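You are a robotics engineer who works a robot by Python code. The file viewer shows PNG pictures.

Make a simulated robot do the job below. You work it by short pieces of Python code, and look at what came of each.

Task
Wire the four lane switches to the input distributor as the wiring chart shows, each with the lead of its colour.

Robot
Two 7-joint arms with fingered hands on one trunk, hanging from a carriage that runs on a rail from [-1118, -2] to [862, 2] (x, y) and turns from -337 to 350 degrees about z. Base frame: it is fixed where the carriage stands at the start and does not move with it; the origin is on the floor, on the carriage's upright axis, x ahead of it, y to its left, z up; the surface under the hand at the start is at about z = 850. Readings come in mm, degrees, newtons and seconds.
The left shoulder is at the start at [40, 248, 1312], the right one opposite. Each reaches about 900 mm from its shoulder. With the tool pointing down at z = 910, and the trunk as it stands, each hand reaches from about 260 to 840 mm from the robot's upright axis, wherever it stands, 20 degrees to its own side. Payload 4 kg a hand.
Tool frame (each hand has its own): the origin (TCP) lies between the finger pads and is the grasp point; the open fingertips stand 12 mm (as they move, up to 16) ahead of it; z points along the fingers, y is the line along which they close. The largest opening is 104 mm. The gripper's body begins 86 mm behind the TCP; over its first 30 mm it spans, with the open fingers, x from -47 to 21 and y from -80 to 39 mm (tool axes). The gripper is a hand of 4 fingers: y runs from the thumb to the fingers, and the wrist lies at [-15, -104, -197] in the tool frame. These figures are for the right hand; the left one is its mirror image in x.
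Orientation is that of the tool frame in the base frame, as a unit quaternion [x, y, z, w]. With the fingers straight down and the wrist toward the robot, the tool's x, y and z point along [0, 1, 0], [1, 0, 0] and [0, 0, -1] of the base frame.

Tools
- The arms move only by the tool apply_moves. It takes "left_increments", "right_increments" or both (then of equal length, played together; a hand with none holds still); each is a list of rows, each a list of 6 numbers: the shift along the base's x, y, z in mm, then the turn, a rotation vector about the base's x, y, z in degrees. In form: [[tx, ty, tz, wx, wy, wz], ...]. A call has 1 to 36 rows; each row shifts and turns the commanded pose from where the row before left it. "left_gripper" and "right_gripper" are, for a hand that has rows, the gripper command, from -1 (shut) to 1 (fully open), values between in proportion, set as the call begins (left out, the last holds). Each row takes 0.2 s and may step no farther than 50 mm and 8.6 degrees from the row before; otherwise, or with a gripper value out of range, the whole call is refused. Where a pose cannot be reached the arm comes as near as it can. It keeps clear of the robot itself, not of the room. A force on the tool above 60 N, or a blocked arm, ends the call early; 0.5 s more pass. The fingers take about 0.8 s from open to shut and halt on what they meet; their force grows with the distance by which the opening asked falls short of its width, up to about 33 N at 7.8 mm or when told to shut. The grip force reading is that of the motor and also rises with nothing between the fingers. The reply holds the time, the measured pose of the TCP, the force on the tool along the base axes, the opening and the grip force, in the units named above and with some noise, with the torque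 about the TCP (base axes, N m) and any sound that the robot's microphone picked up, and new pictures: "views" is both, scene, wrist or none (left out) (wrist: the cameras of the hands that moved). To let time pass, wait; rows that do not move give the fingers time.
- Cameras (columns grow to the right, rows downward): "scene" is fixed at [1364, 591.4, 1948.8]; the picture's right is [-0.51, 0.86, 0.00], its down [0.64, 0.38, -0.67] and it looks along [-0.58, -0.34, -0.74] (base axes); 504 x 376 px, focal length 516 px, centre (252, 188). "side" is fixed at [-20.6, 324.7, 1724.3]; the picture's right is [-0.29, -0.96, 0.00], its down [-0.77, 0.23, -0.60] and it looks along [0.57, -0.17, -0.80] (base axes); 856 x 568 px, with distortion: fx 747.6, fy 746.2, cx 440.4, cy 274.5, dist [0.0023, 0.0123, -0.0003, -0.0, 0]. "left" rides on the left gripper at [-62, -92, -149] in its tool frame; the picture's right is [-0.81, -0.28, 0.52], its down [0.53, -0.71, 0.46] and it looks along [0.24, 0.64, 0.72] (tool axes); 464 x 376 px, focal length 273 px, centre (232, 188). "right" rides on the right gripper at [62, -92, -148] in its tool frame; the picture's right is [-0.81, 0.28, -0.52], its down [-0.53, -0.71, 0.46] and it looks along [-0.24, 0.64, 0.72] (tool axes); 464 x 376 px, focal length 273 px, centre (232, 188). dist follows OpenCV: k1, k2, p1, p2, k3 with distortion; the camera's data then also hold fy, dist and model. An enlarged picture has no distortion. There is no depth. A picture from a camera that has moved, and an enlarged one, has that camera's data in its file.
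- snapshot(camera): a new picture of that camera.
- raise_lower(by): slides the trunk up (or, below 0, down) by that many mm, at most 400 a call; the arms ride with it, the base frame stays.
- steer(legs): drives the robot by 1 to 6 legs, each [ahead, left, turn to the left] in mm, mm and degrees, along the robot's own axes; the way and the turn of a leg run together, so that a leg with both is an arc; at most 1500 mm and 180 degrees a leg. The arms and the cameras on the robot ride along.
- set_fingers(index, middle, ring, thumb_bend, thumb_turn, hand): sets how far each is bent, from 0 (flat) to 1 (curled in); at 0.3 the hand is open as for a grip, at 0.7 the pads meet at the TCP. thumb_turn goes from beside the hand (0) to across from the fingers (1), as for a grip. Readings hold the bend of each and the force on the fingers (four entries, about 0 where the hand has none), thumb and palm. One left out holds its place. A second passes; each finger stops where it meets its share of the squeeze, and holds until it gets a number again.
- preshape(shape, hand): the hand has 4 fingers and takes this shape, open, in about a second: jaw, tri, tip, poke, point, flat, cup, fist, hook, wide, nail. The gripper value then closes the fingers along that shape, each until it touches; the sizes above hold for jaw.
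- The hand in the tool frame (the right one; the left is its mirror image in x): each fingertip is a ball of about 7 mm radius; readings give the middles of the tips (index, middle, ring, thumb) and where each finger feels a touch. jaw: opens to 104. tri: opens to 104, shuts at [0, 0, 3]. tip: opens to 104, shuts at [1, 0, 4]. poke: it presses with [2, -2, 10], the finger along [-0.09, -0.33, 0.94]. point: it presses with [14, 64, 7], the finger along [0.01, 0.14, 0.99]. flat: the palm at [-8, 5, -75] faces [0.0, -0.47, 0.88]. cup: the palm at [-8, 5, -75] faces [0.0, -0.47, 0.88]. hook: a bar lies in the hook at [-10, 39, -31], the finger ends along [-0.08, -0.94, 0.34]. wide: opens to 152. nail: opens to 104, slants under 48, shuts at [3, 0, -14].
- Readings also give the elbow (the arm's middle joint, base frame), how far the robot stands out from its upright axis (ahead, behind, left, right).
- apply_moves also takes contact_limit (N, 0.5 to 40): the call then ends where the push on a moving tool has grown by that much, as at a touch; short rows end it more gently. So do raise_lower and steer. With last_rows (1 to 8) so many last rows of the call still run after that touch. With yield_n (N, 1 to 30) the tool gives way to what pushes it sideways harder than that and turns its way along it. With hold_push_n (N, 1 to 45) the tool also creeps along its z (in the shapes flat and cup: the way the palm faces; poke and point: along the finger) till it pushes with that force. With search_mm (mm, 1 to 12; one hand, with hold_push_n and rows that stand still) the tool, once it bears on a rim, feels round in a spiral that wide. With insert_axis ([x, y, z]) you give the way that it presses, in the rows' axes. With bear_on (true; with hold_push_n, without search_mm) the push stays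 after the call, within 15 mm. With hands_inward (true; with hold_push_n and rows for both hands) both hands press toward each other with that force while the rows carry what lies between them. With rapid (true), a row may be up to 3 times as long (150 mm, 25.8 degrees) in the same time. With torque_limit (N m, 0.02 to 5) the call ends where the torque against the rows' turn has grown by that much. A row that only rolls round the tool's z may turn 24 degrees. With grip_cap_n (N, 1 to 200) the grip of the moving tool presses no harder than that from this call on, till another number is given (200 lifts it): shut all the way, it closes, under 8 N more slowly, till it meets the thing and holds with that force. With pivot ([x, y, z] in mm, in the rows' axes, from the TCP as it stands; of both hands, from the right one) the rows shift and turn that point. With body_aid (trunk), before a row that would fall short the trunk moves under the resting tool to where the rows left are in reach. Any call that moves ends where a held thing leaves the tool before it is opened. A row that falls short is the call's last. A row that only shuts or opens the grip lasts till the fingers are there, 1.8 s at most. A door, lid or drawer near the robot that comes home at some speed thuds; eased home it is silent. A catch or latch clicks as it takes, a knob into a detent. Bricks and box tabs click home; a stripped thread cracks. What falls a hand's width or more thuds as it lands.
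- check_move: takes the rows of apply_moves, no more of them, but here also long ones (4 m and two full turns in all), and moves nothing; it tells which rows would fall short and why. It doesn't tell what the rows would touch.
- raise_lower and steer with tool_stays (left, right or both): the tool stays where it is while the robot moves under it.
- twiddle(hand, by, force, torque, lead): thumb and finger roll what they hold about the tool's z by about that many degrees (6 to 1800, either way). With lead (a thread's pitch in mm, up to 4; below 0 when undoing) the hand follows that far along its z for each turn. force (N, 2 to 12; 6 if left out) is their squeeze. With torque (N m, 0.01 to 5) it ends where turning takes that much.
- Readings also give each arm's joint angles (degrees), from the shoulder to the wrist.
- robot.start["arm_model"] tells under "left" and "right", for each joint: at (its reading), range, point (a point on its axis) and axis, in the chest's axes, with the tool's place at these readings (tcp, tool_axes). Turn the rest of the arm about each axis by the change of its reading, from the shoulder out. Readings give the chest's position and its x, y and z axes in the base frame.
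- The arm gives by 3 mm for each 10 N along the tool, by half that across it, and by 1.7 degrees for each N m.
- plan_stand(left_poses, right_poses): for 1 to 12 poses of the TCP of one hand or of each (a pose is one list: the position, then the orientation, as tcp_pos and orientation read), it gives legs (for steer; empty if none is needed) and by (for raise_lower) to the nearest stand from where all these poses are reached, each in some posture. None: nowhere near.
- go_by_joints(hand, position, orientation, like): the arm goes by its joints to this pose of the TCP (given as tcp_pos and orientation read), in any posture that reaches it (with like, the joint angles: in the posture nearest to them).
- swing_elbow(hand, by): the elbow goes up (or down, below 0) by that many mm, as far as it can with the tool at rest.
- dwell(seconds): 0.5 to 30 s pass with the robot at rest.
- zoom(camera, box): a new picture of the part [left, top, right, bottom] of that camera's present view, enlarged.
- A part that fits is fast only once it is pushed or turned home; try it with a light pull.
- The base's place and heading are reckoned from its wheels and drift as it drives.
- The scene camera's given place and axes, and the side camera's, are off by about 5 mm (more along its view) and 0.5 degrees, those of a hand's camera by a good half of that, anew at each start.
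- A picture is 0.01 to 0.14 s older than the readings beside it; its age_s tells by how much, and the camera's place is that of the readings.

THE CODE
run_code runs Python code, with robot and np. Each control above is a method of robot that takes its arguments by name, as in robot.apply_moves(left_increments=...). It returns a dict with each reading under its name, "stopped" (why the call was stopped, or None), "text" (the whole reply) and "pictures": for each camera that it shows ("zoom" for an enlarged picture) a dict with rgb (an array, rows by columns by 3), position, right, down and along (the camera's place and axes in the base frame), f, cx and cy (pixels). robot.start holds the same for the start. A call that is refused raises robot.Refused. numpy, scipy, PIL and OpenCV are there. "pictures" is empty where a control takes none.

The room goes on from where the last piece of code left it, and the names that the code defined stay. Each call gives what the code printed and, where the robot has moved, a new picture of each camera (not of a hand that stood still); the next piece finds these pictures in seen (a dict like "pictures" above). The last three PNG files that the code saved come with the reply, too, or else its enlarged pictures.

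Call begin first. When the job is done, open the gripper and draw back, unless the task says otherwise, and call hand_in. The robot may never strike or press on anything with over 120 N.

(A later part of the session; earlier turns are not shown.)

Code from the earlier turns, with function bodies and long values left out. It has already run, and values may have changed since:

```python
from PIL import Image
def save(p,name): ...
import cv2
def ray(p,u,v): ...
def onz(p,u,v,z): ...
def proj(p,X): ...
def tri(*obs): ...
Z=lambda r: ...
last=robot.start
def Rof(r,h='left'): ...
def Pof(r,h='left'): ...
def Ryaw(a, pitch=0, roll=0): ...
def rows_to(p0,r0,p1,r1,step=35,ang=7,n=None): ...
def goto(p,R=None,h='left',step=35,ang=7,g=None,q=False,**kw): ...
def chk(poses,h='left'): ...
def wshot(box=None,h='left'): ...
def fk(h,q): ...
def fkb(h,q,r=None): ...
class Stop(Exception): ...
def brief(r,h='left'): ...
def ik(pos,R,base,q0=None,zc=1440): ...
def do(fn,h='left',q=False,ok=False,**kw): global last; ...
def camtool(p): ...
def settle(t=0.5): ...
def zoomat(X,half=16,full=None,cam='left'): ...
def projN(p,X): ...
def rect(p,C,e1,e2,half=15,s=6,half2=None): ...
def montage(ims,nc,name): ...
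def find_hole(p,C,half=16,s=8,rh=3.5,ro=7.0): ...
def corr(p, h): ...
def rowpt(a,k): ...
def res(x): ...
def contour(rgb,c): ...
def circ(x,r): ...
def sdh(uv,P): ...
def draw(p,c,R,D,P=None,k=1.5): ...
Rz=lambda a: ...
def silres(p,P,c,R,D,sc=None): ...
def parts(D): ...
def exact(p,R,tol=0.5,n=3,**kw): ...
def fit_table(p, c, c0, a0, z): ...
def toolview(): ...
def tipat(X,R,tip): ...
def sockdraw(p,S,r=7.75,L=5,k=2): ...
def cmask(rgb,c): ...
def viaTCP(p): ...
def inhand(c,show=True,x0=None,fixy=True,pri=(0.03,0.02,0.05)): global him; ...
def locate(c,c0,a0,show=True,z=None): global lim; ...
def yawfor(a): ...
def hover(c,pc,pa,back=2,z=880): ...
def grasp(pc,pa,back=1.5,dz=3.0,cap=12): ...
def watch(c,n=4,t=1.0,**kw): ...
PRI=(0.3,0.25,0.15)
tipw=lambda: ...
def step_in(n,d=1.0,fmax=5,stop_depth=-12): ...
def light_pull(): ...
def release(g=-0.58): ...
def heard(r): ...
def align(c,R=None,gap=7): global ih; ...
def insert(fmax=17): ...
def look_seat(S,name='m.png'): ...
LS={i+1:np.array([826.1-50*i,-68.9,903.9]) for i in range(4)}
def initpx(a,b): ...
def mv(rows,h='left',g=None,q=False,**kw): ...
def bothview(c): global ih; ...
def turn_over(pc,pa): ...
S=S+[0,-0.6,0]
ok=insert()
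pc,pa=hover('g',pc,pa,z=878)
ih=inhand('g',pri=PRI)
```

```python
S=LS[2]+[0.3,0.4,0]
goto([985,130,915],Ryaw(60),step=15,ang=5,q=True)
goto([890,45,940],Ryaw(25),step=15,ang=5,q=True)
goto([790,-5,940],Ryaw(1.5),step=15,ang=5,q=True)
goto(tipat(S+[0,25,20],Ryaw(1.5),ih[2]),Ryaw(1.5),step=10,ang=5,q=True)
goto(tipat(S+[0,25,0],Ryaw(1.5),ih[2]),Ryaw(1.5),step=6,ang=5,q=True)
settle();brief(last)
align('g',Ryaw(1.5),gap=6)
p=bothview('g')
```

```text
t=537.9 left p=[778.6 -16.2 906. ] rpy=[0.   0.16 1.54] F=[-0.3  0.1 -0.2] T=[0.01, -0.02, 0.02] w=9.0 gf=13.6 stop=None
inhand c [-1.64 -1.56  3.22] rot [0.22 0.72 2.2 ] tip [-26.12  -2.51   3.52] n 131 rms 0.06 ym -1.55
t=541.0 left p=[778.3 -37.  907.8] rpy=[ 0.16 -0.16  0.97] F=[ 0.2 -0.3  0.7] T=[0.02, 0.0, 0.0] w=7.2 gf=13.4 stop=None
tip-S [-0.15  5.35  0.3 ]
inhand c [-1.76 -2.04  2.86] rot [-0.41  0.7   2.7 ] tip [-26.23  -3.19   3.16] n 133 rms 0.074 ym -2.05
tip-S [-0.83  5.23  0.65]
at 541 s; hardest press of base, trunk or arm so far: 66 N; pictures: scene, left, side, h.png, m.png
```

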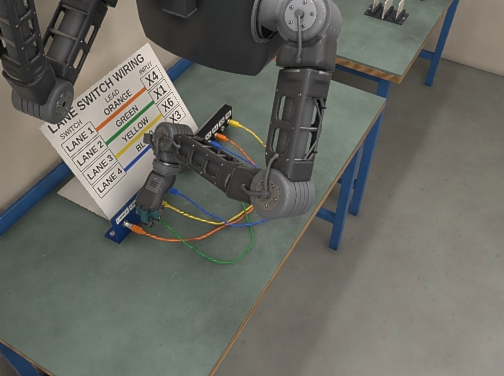

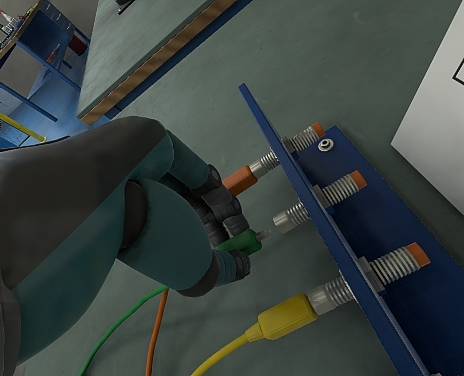

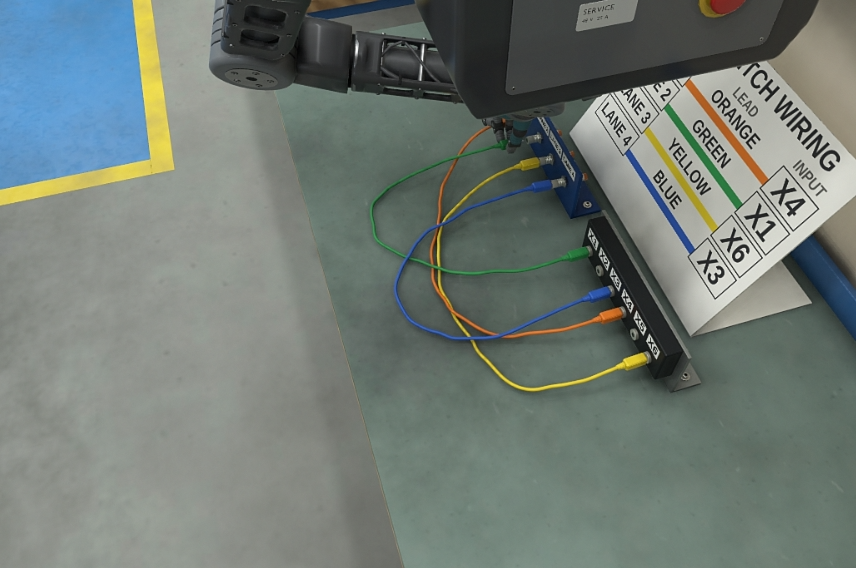

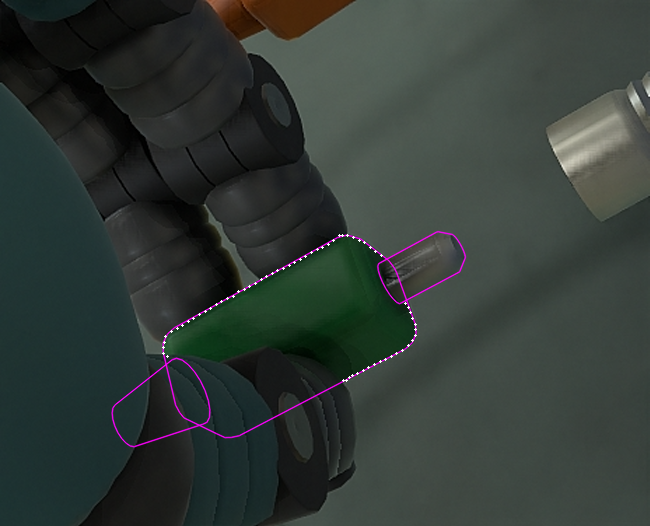

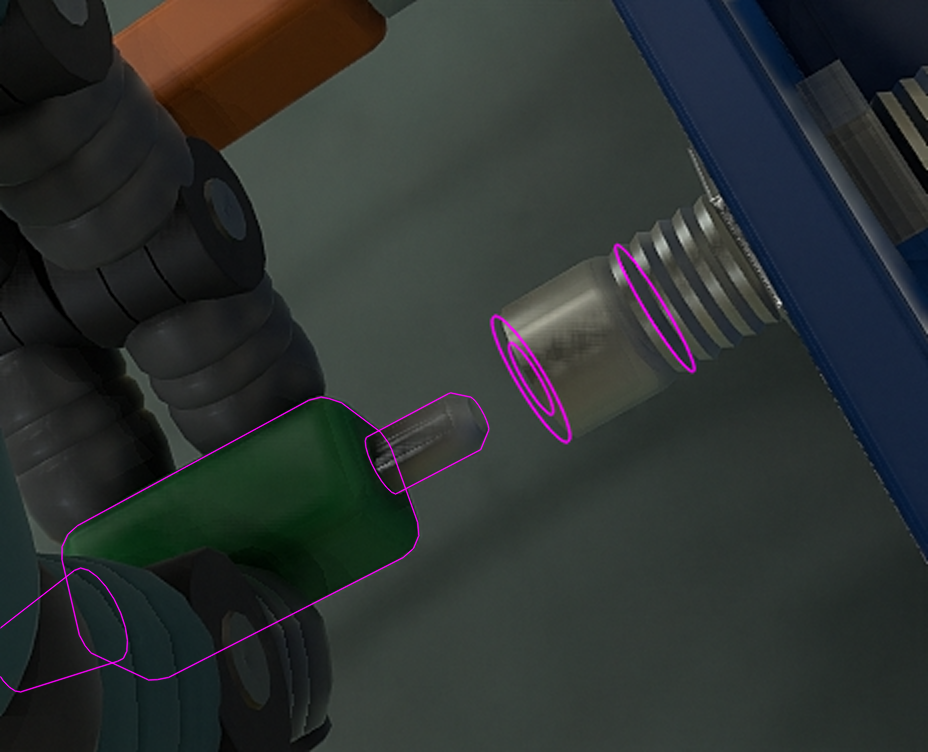

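```python
S=S+[0.1,-0.7,0]
mv([[0.6,0,-0.3,0,0,0]],q=True)
ok=insert()
if ok:
    light_pull();release(-0.6);look_seat(S)
```

```text
tip-S [0.17 5.53 0.15] F [-0.3 -0.5 -0.8] ff [5.5, 5.9] 11.4 []
 tip-S [-0.73  1.13  1.25] F [ 0.  -0.5 -1.2] ff [5.6, 6.0] 11.4 []
 tip-S [-0.33  1.33  0.15] F [ 0.2 -0.1 -0.5] ff [5.8, 6.1] 11.8 []
 tip-S [-0.33  0.13 -0.25] F [ 0.5  0.7 -0.9] ff [5.5, 5.8] 11.3 []
 tip-S [ 0.47 -1.07 -0.95] F [ 0.5  2.3 -1.7] ff [5.7, 6.0] 11.4 []
 tip-S [ 0.55 -2.97 -0.93] F [-0.2  2.8 -0.9] ff [5.2, 6.5] 11.6 []
 tip-S [-0.15 -3.27  0.17] F [-0.7  4.3 -0.4] ff [4.9, 6.9] 11.8 []
 tip-S [ 0.25 -3.16 -0.2 ] F [-0.1  4.3 -0.6] ff [4.9, 6.6] 11.8 []
 tip-S [ 0.15 -5.56 -0.5 ] F [0.  7.1 1. ] ff [5.0, 6.8] 12.1 []
 tip-S [ 0.45 -6.06 -0.14] F [0.5 8.  0.6] ff [4.9, 6.7] 12.1 []
 tip-S [ 0.75 -5.75 -0.98] F [ 0.  10.1  0.8] ff [4.9, 6.9] 12.3 []
 tip-S [ 0.82 -5.86  0.06] F [-0.6 10.6  1. ] ff [5.4, 6.7] 12.5 []
 tip-S [-0.19 -9.37 -0.05] F [-0.2  9.   1.2] ff [5.7, 6.5] 12.4 ['heard: snap']
 home [ -0.59 -10.27   0.55] [-0.7, 7.3, 1.3] []
  pull: tip-S [-0.63 -9.08 -0.31] F [ 0.36  1.37 -2.45] []
  pull: tip-S [-0.43 -8.88 -0.57] F [-1.25 -0.21 -0.97] []
  pull: tip-S [-1.03 -9.98 -1.07] F [-0.77 -2.55 -2.74] []
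t=558.8 left p=[778.7 -53.4 907.7] rpy=[-0.   -0.16  1.13] F=[ 0.3 -0.3 -0.3] T=[0.02, 0.0, -0.04] w=22.4 gf=0.1 stop=None
[0.0, 0.0, 0.1, 0.1, 0.0, 0.1] [[-9.6, 17.3, 3.1], [9.0, 18.2, 4.0], [25.5, -7.5, -56.3], [-0.8, -18.7, 2.6]]
t=560.3 left p=[778.1 -49.5 927.5] rpy=[ 0.08 -0.24  1.13] F=[-0.9  0.9 -0.6] T=[0.01, 0.0, 0.03] w=22.4 gf=0.0 stop=None
t=561.4 left p=[778.9 -26.3 957.9] rpy=[-0.   -0.16  1.13] F=[-0.3  0.4  0.2] T=[-0.01, 0.0, 0.0] w=22.4 gf=0.1 stop=None
at 564 s; hardest press of base, trunk or arm so far: 66 N; pictures: scene, left, side, m.png
```

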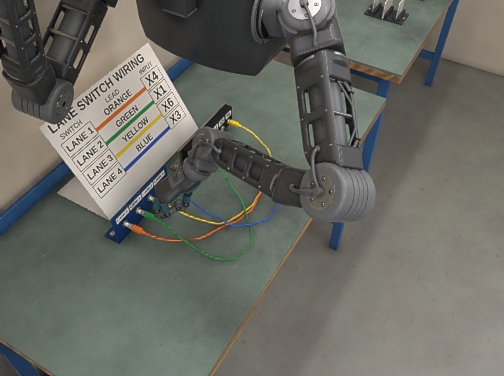

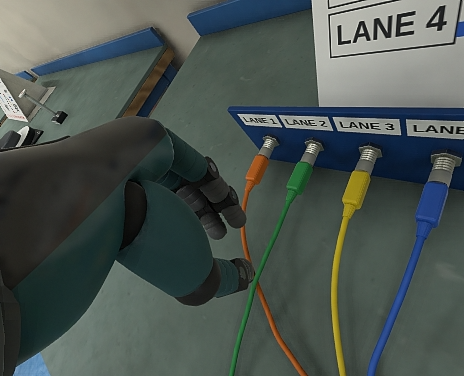

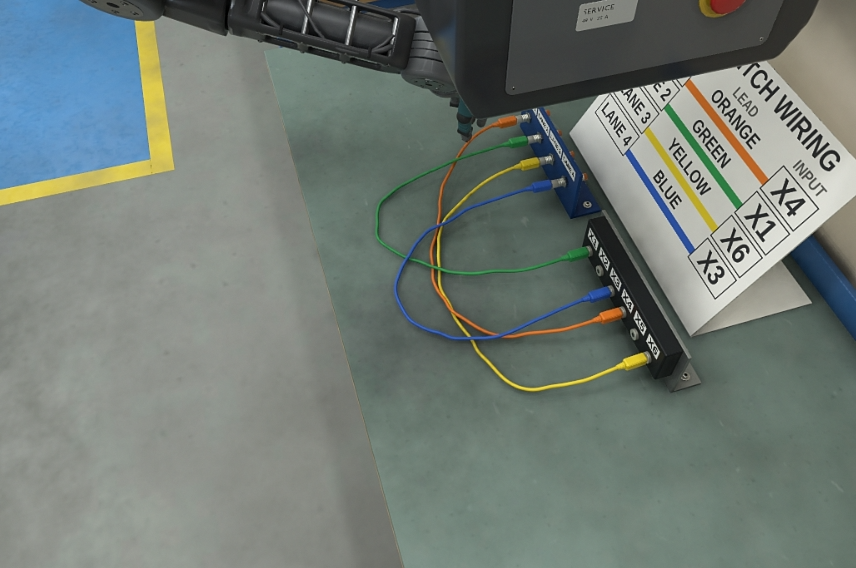

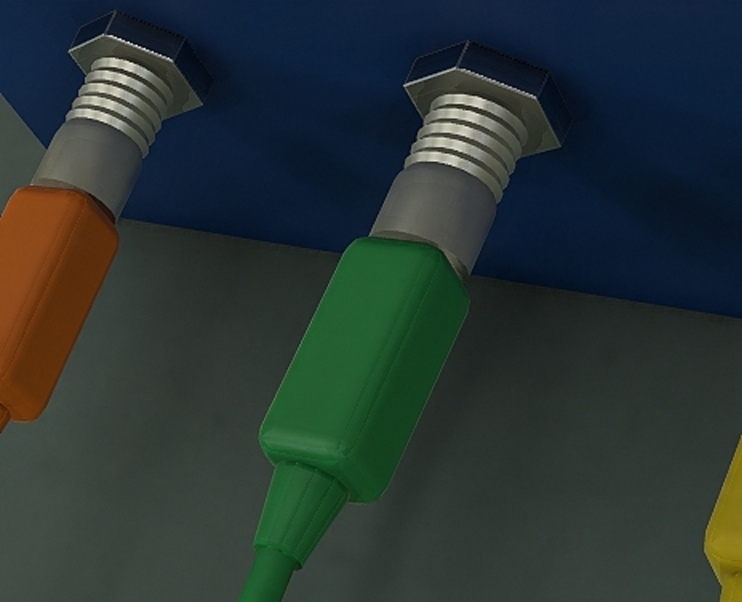

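```python
goto([745,-2,985],Ryaw(0),q=True);settle()
f=wshot();ims=[]
for k in LS:
    p=zoomat(LS[k]+[0,5,0],half=22,full=f)
    if p is not None: ims.append(p['rgb'])
montage(ims,2,'m.png')
goto([860,200,1080],Ryaw(0),q=True)
do(robot.preshape,shape='jaw',hand='left',q=True)
mv([[0]*6]*4,g=1,q=True)
r=do(robot.dwell,seconds=4)
a=robot.zoom(camera='side',box=[550,225,700,380]);save(Z(a),'x.png')
b=robot.zoom(camera='scene',box=[30,35,300,275]);Image.fromarray(cv2.resize(Z(b)['rgb'],None,fx=2,fy=2,interpolation=cv2.INTER_CUBIC)).save('s.png')
```

```text
!! ['left hand out of reach, approached as far as the arm can: row 6 (row 6: joint 4 at its end (1 is at the shoulder); short by 27.0 mm and 0.0 degrees)']
t=573.5 left p=[ 819.6  126.6 1045.1] rpy=[ 0.32  0.16 -0.16] F=[-0.3  0.  -0.1] T=[-0.02, 0.0, -0.02] w=97.1 gf=0.2 stop=None
at 575 s; hardest press of base, trunk or arm so far: 66 N; pictures: scene, left, side, m.png, x.png, s.png
```

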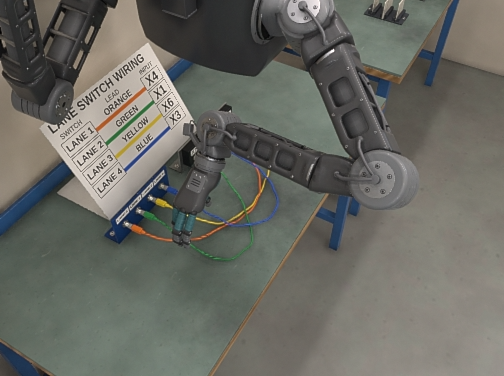

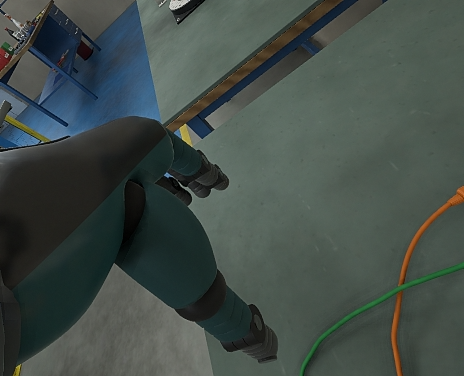

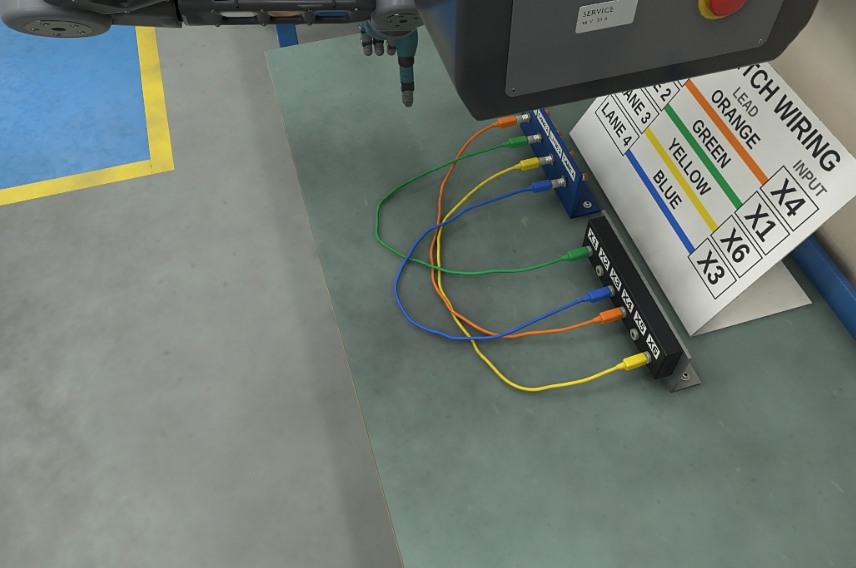

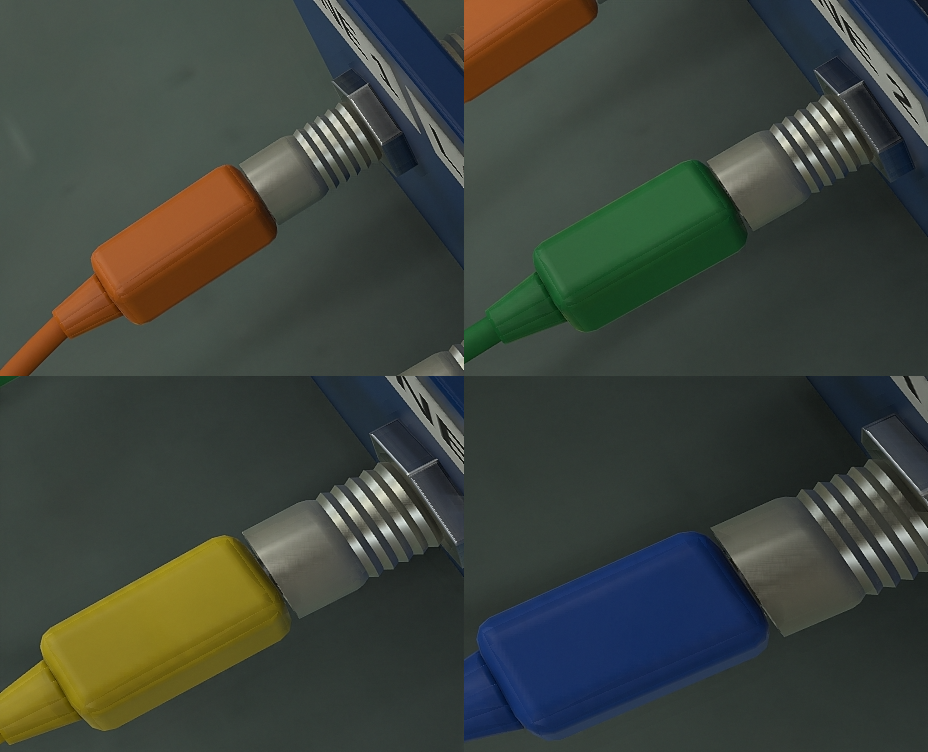

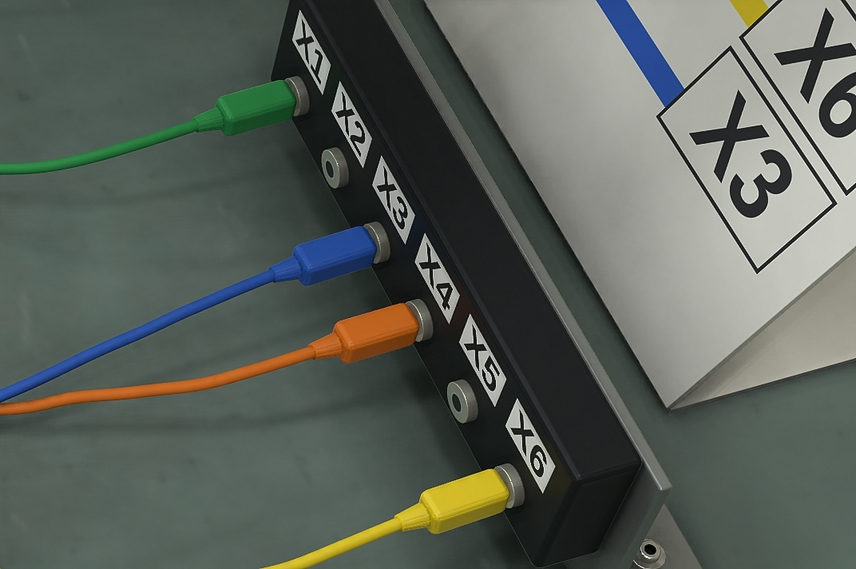

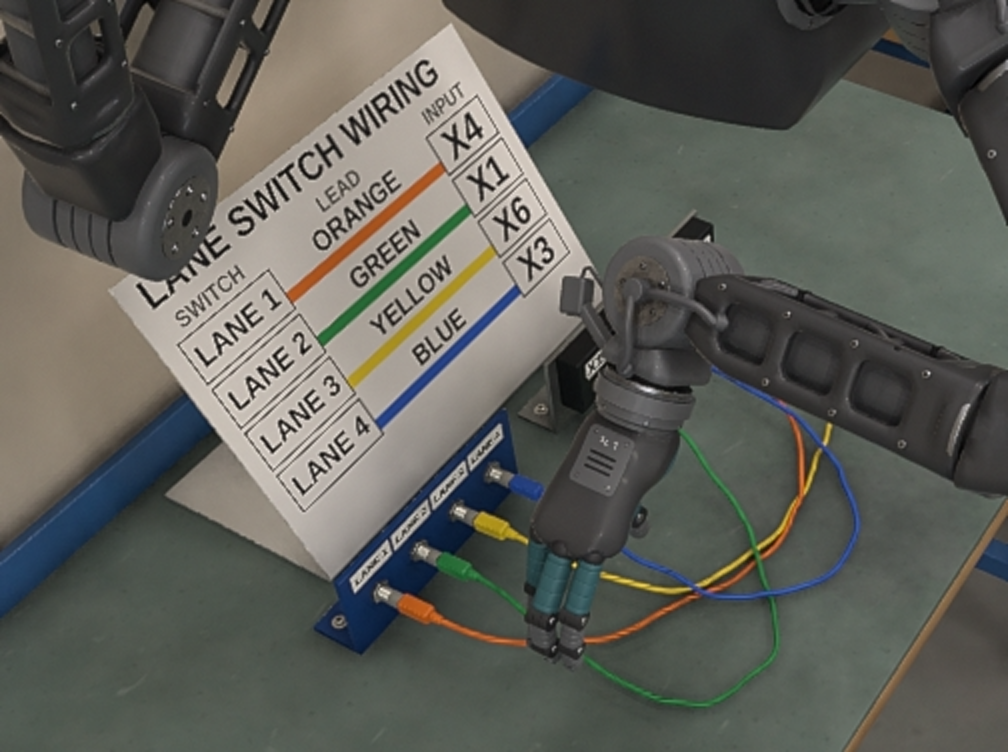

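```python
goto([960,170,1060],Ryaw(0),q=True)
goto([1010,230,1100],Ryaw(0),q=True)
r=do(robot.dwell,seconds=2);print(r['right_elbow'],r['right_width'])
```

```text
t=581.9 left p=[1008.   230.  1099.5] rpy=[0.   0.   0.32] F=[-0.2 -0.1 -0.3] T=[-0.02, 0.01, -0.01] w=97.1 gf=0.0 stop=None
[824.9, -233.5, 1249.5] 103.5
at 582 s; hardest press of base, trunk or arm so far: 66 N; pictures: scene, left, side
```

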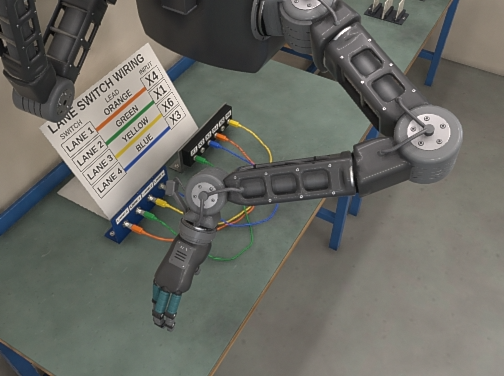

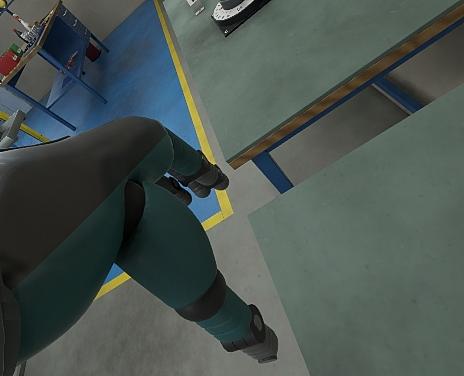

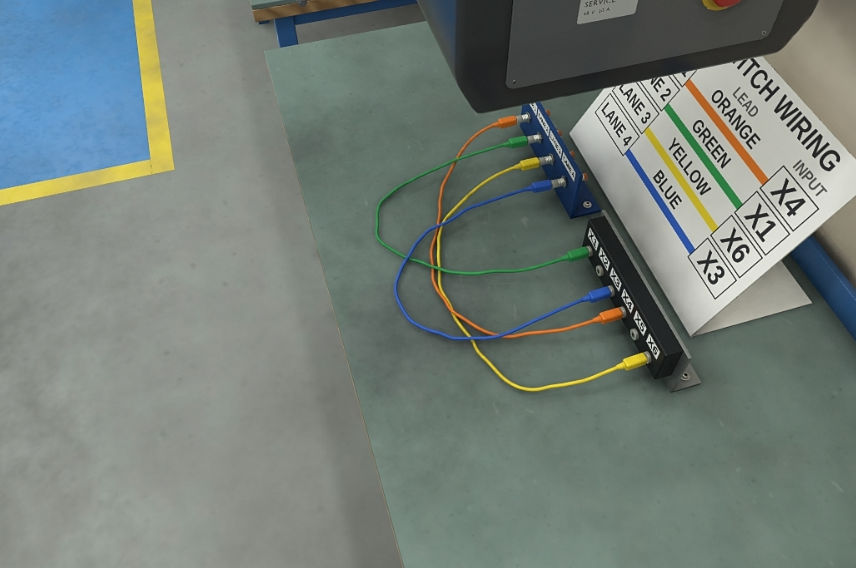

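Request:
hand_in()

```text
Handed in.
```

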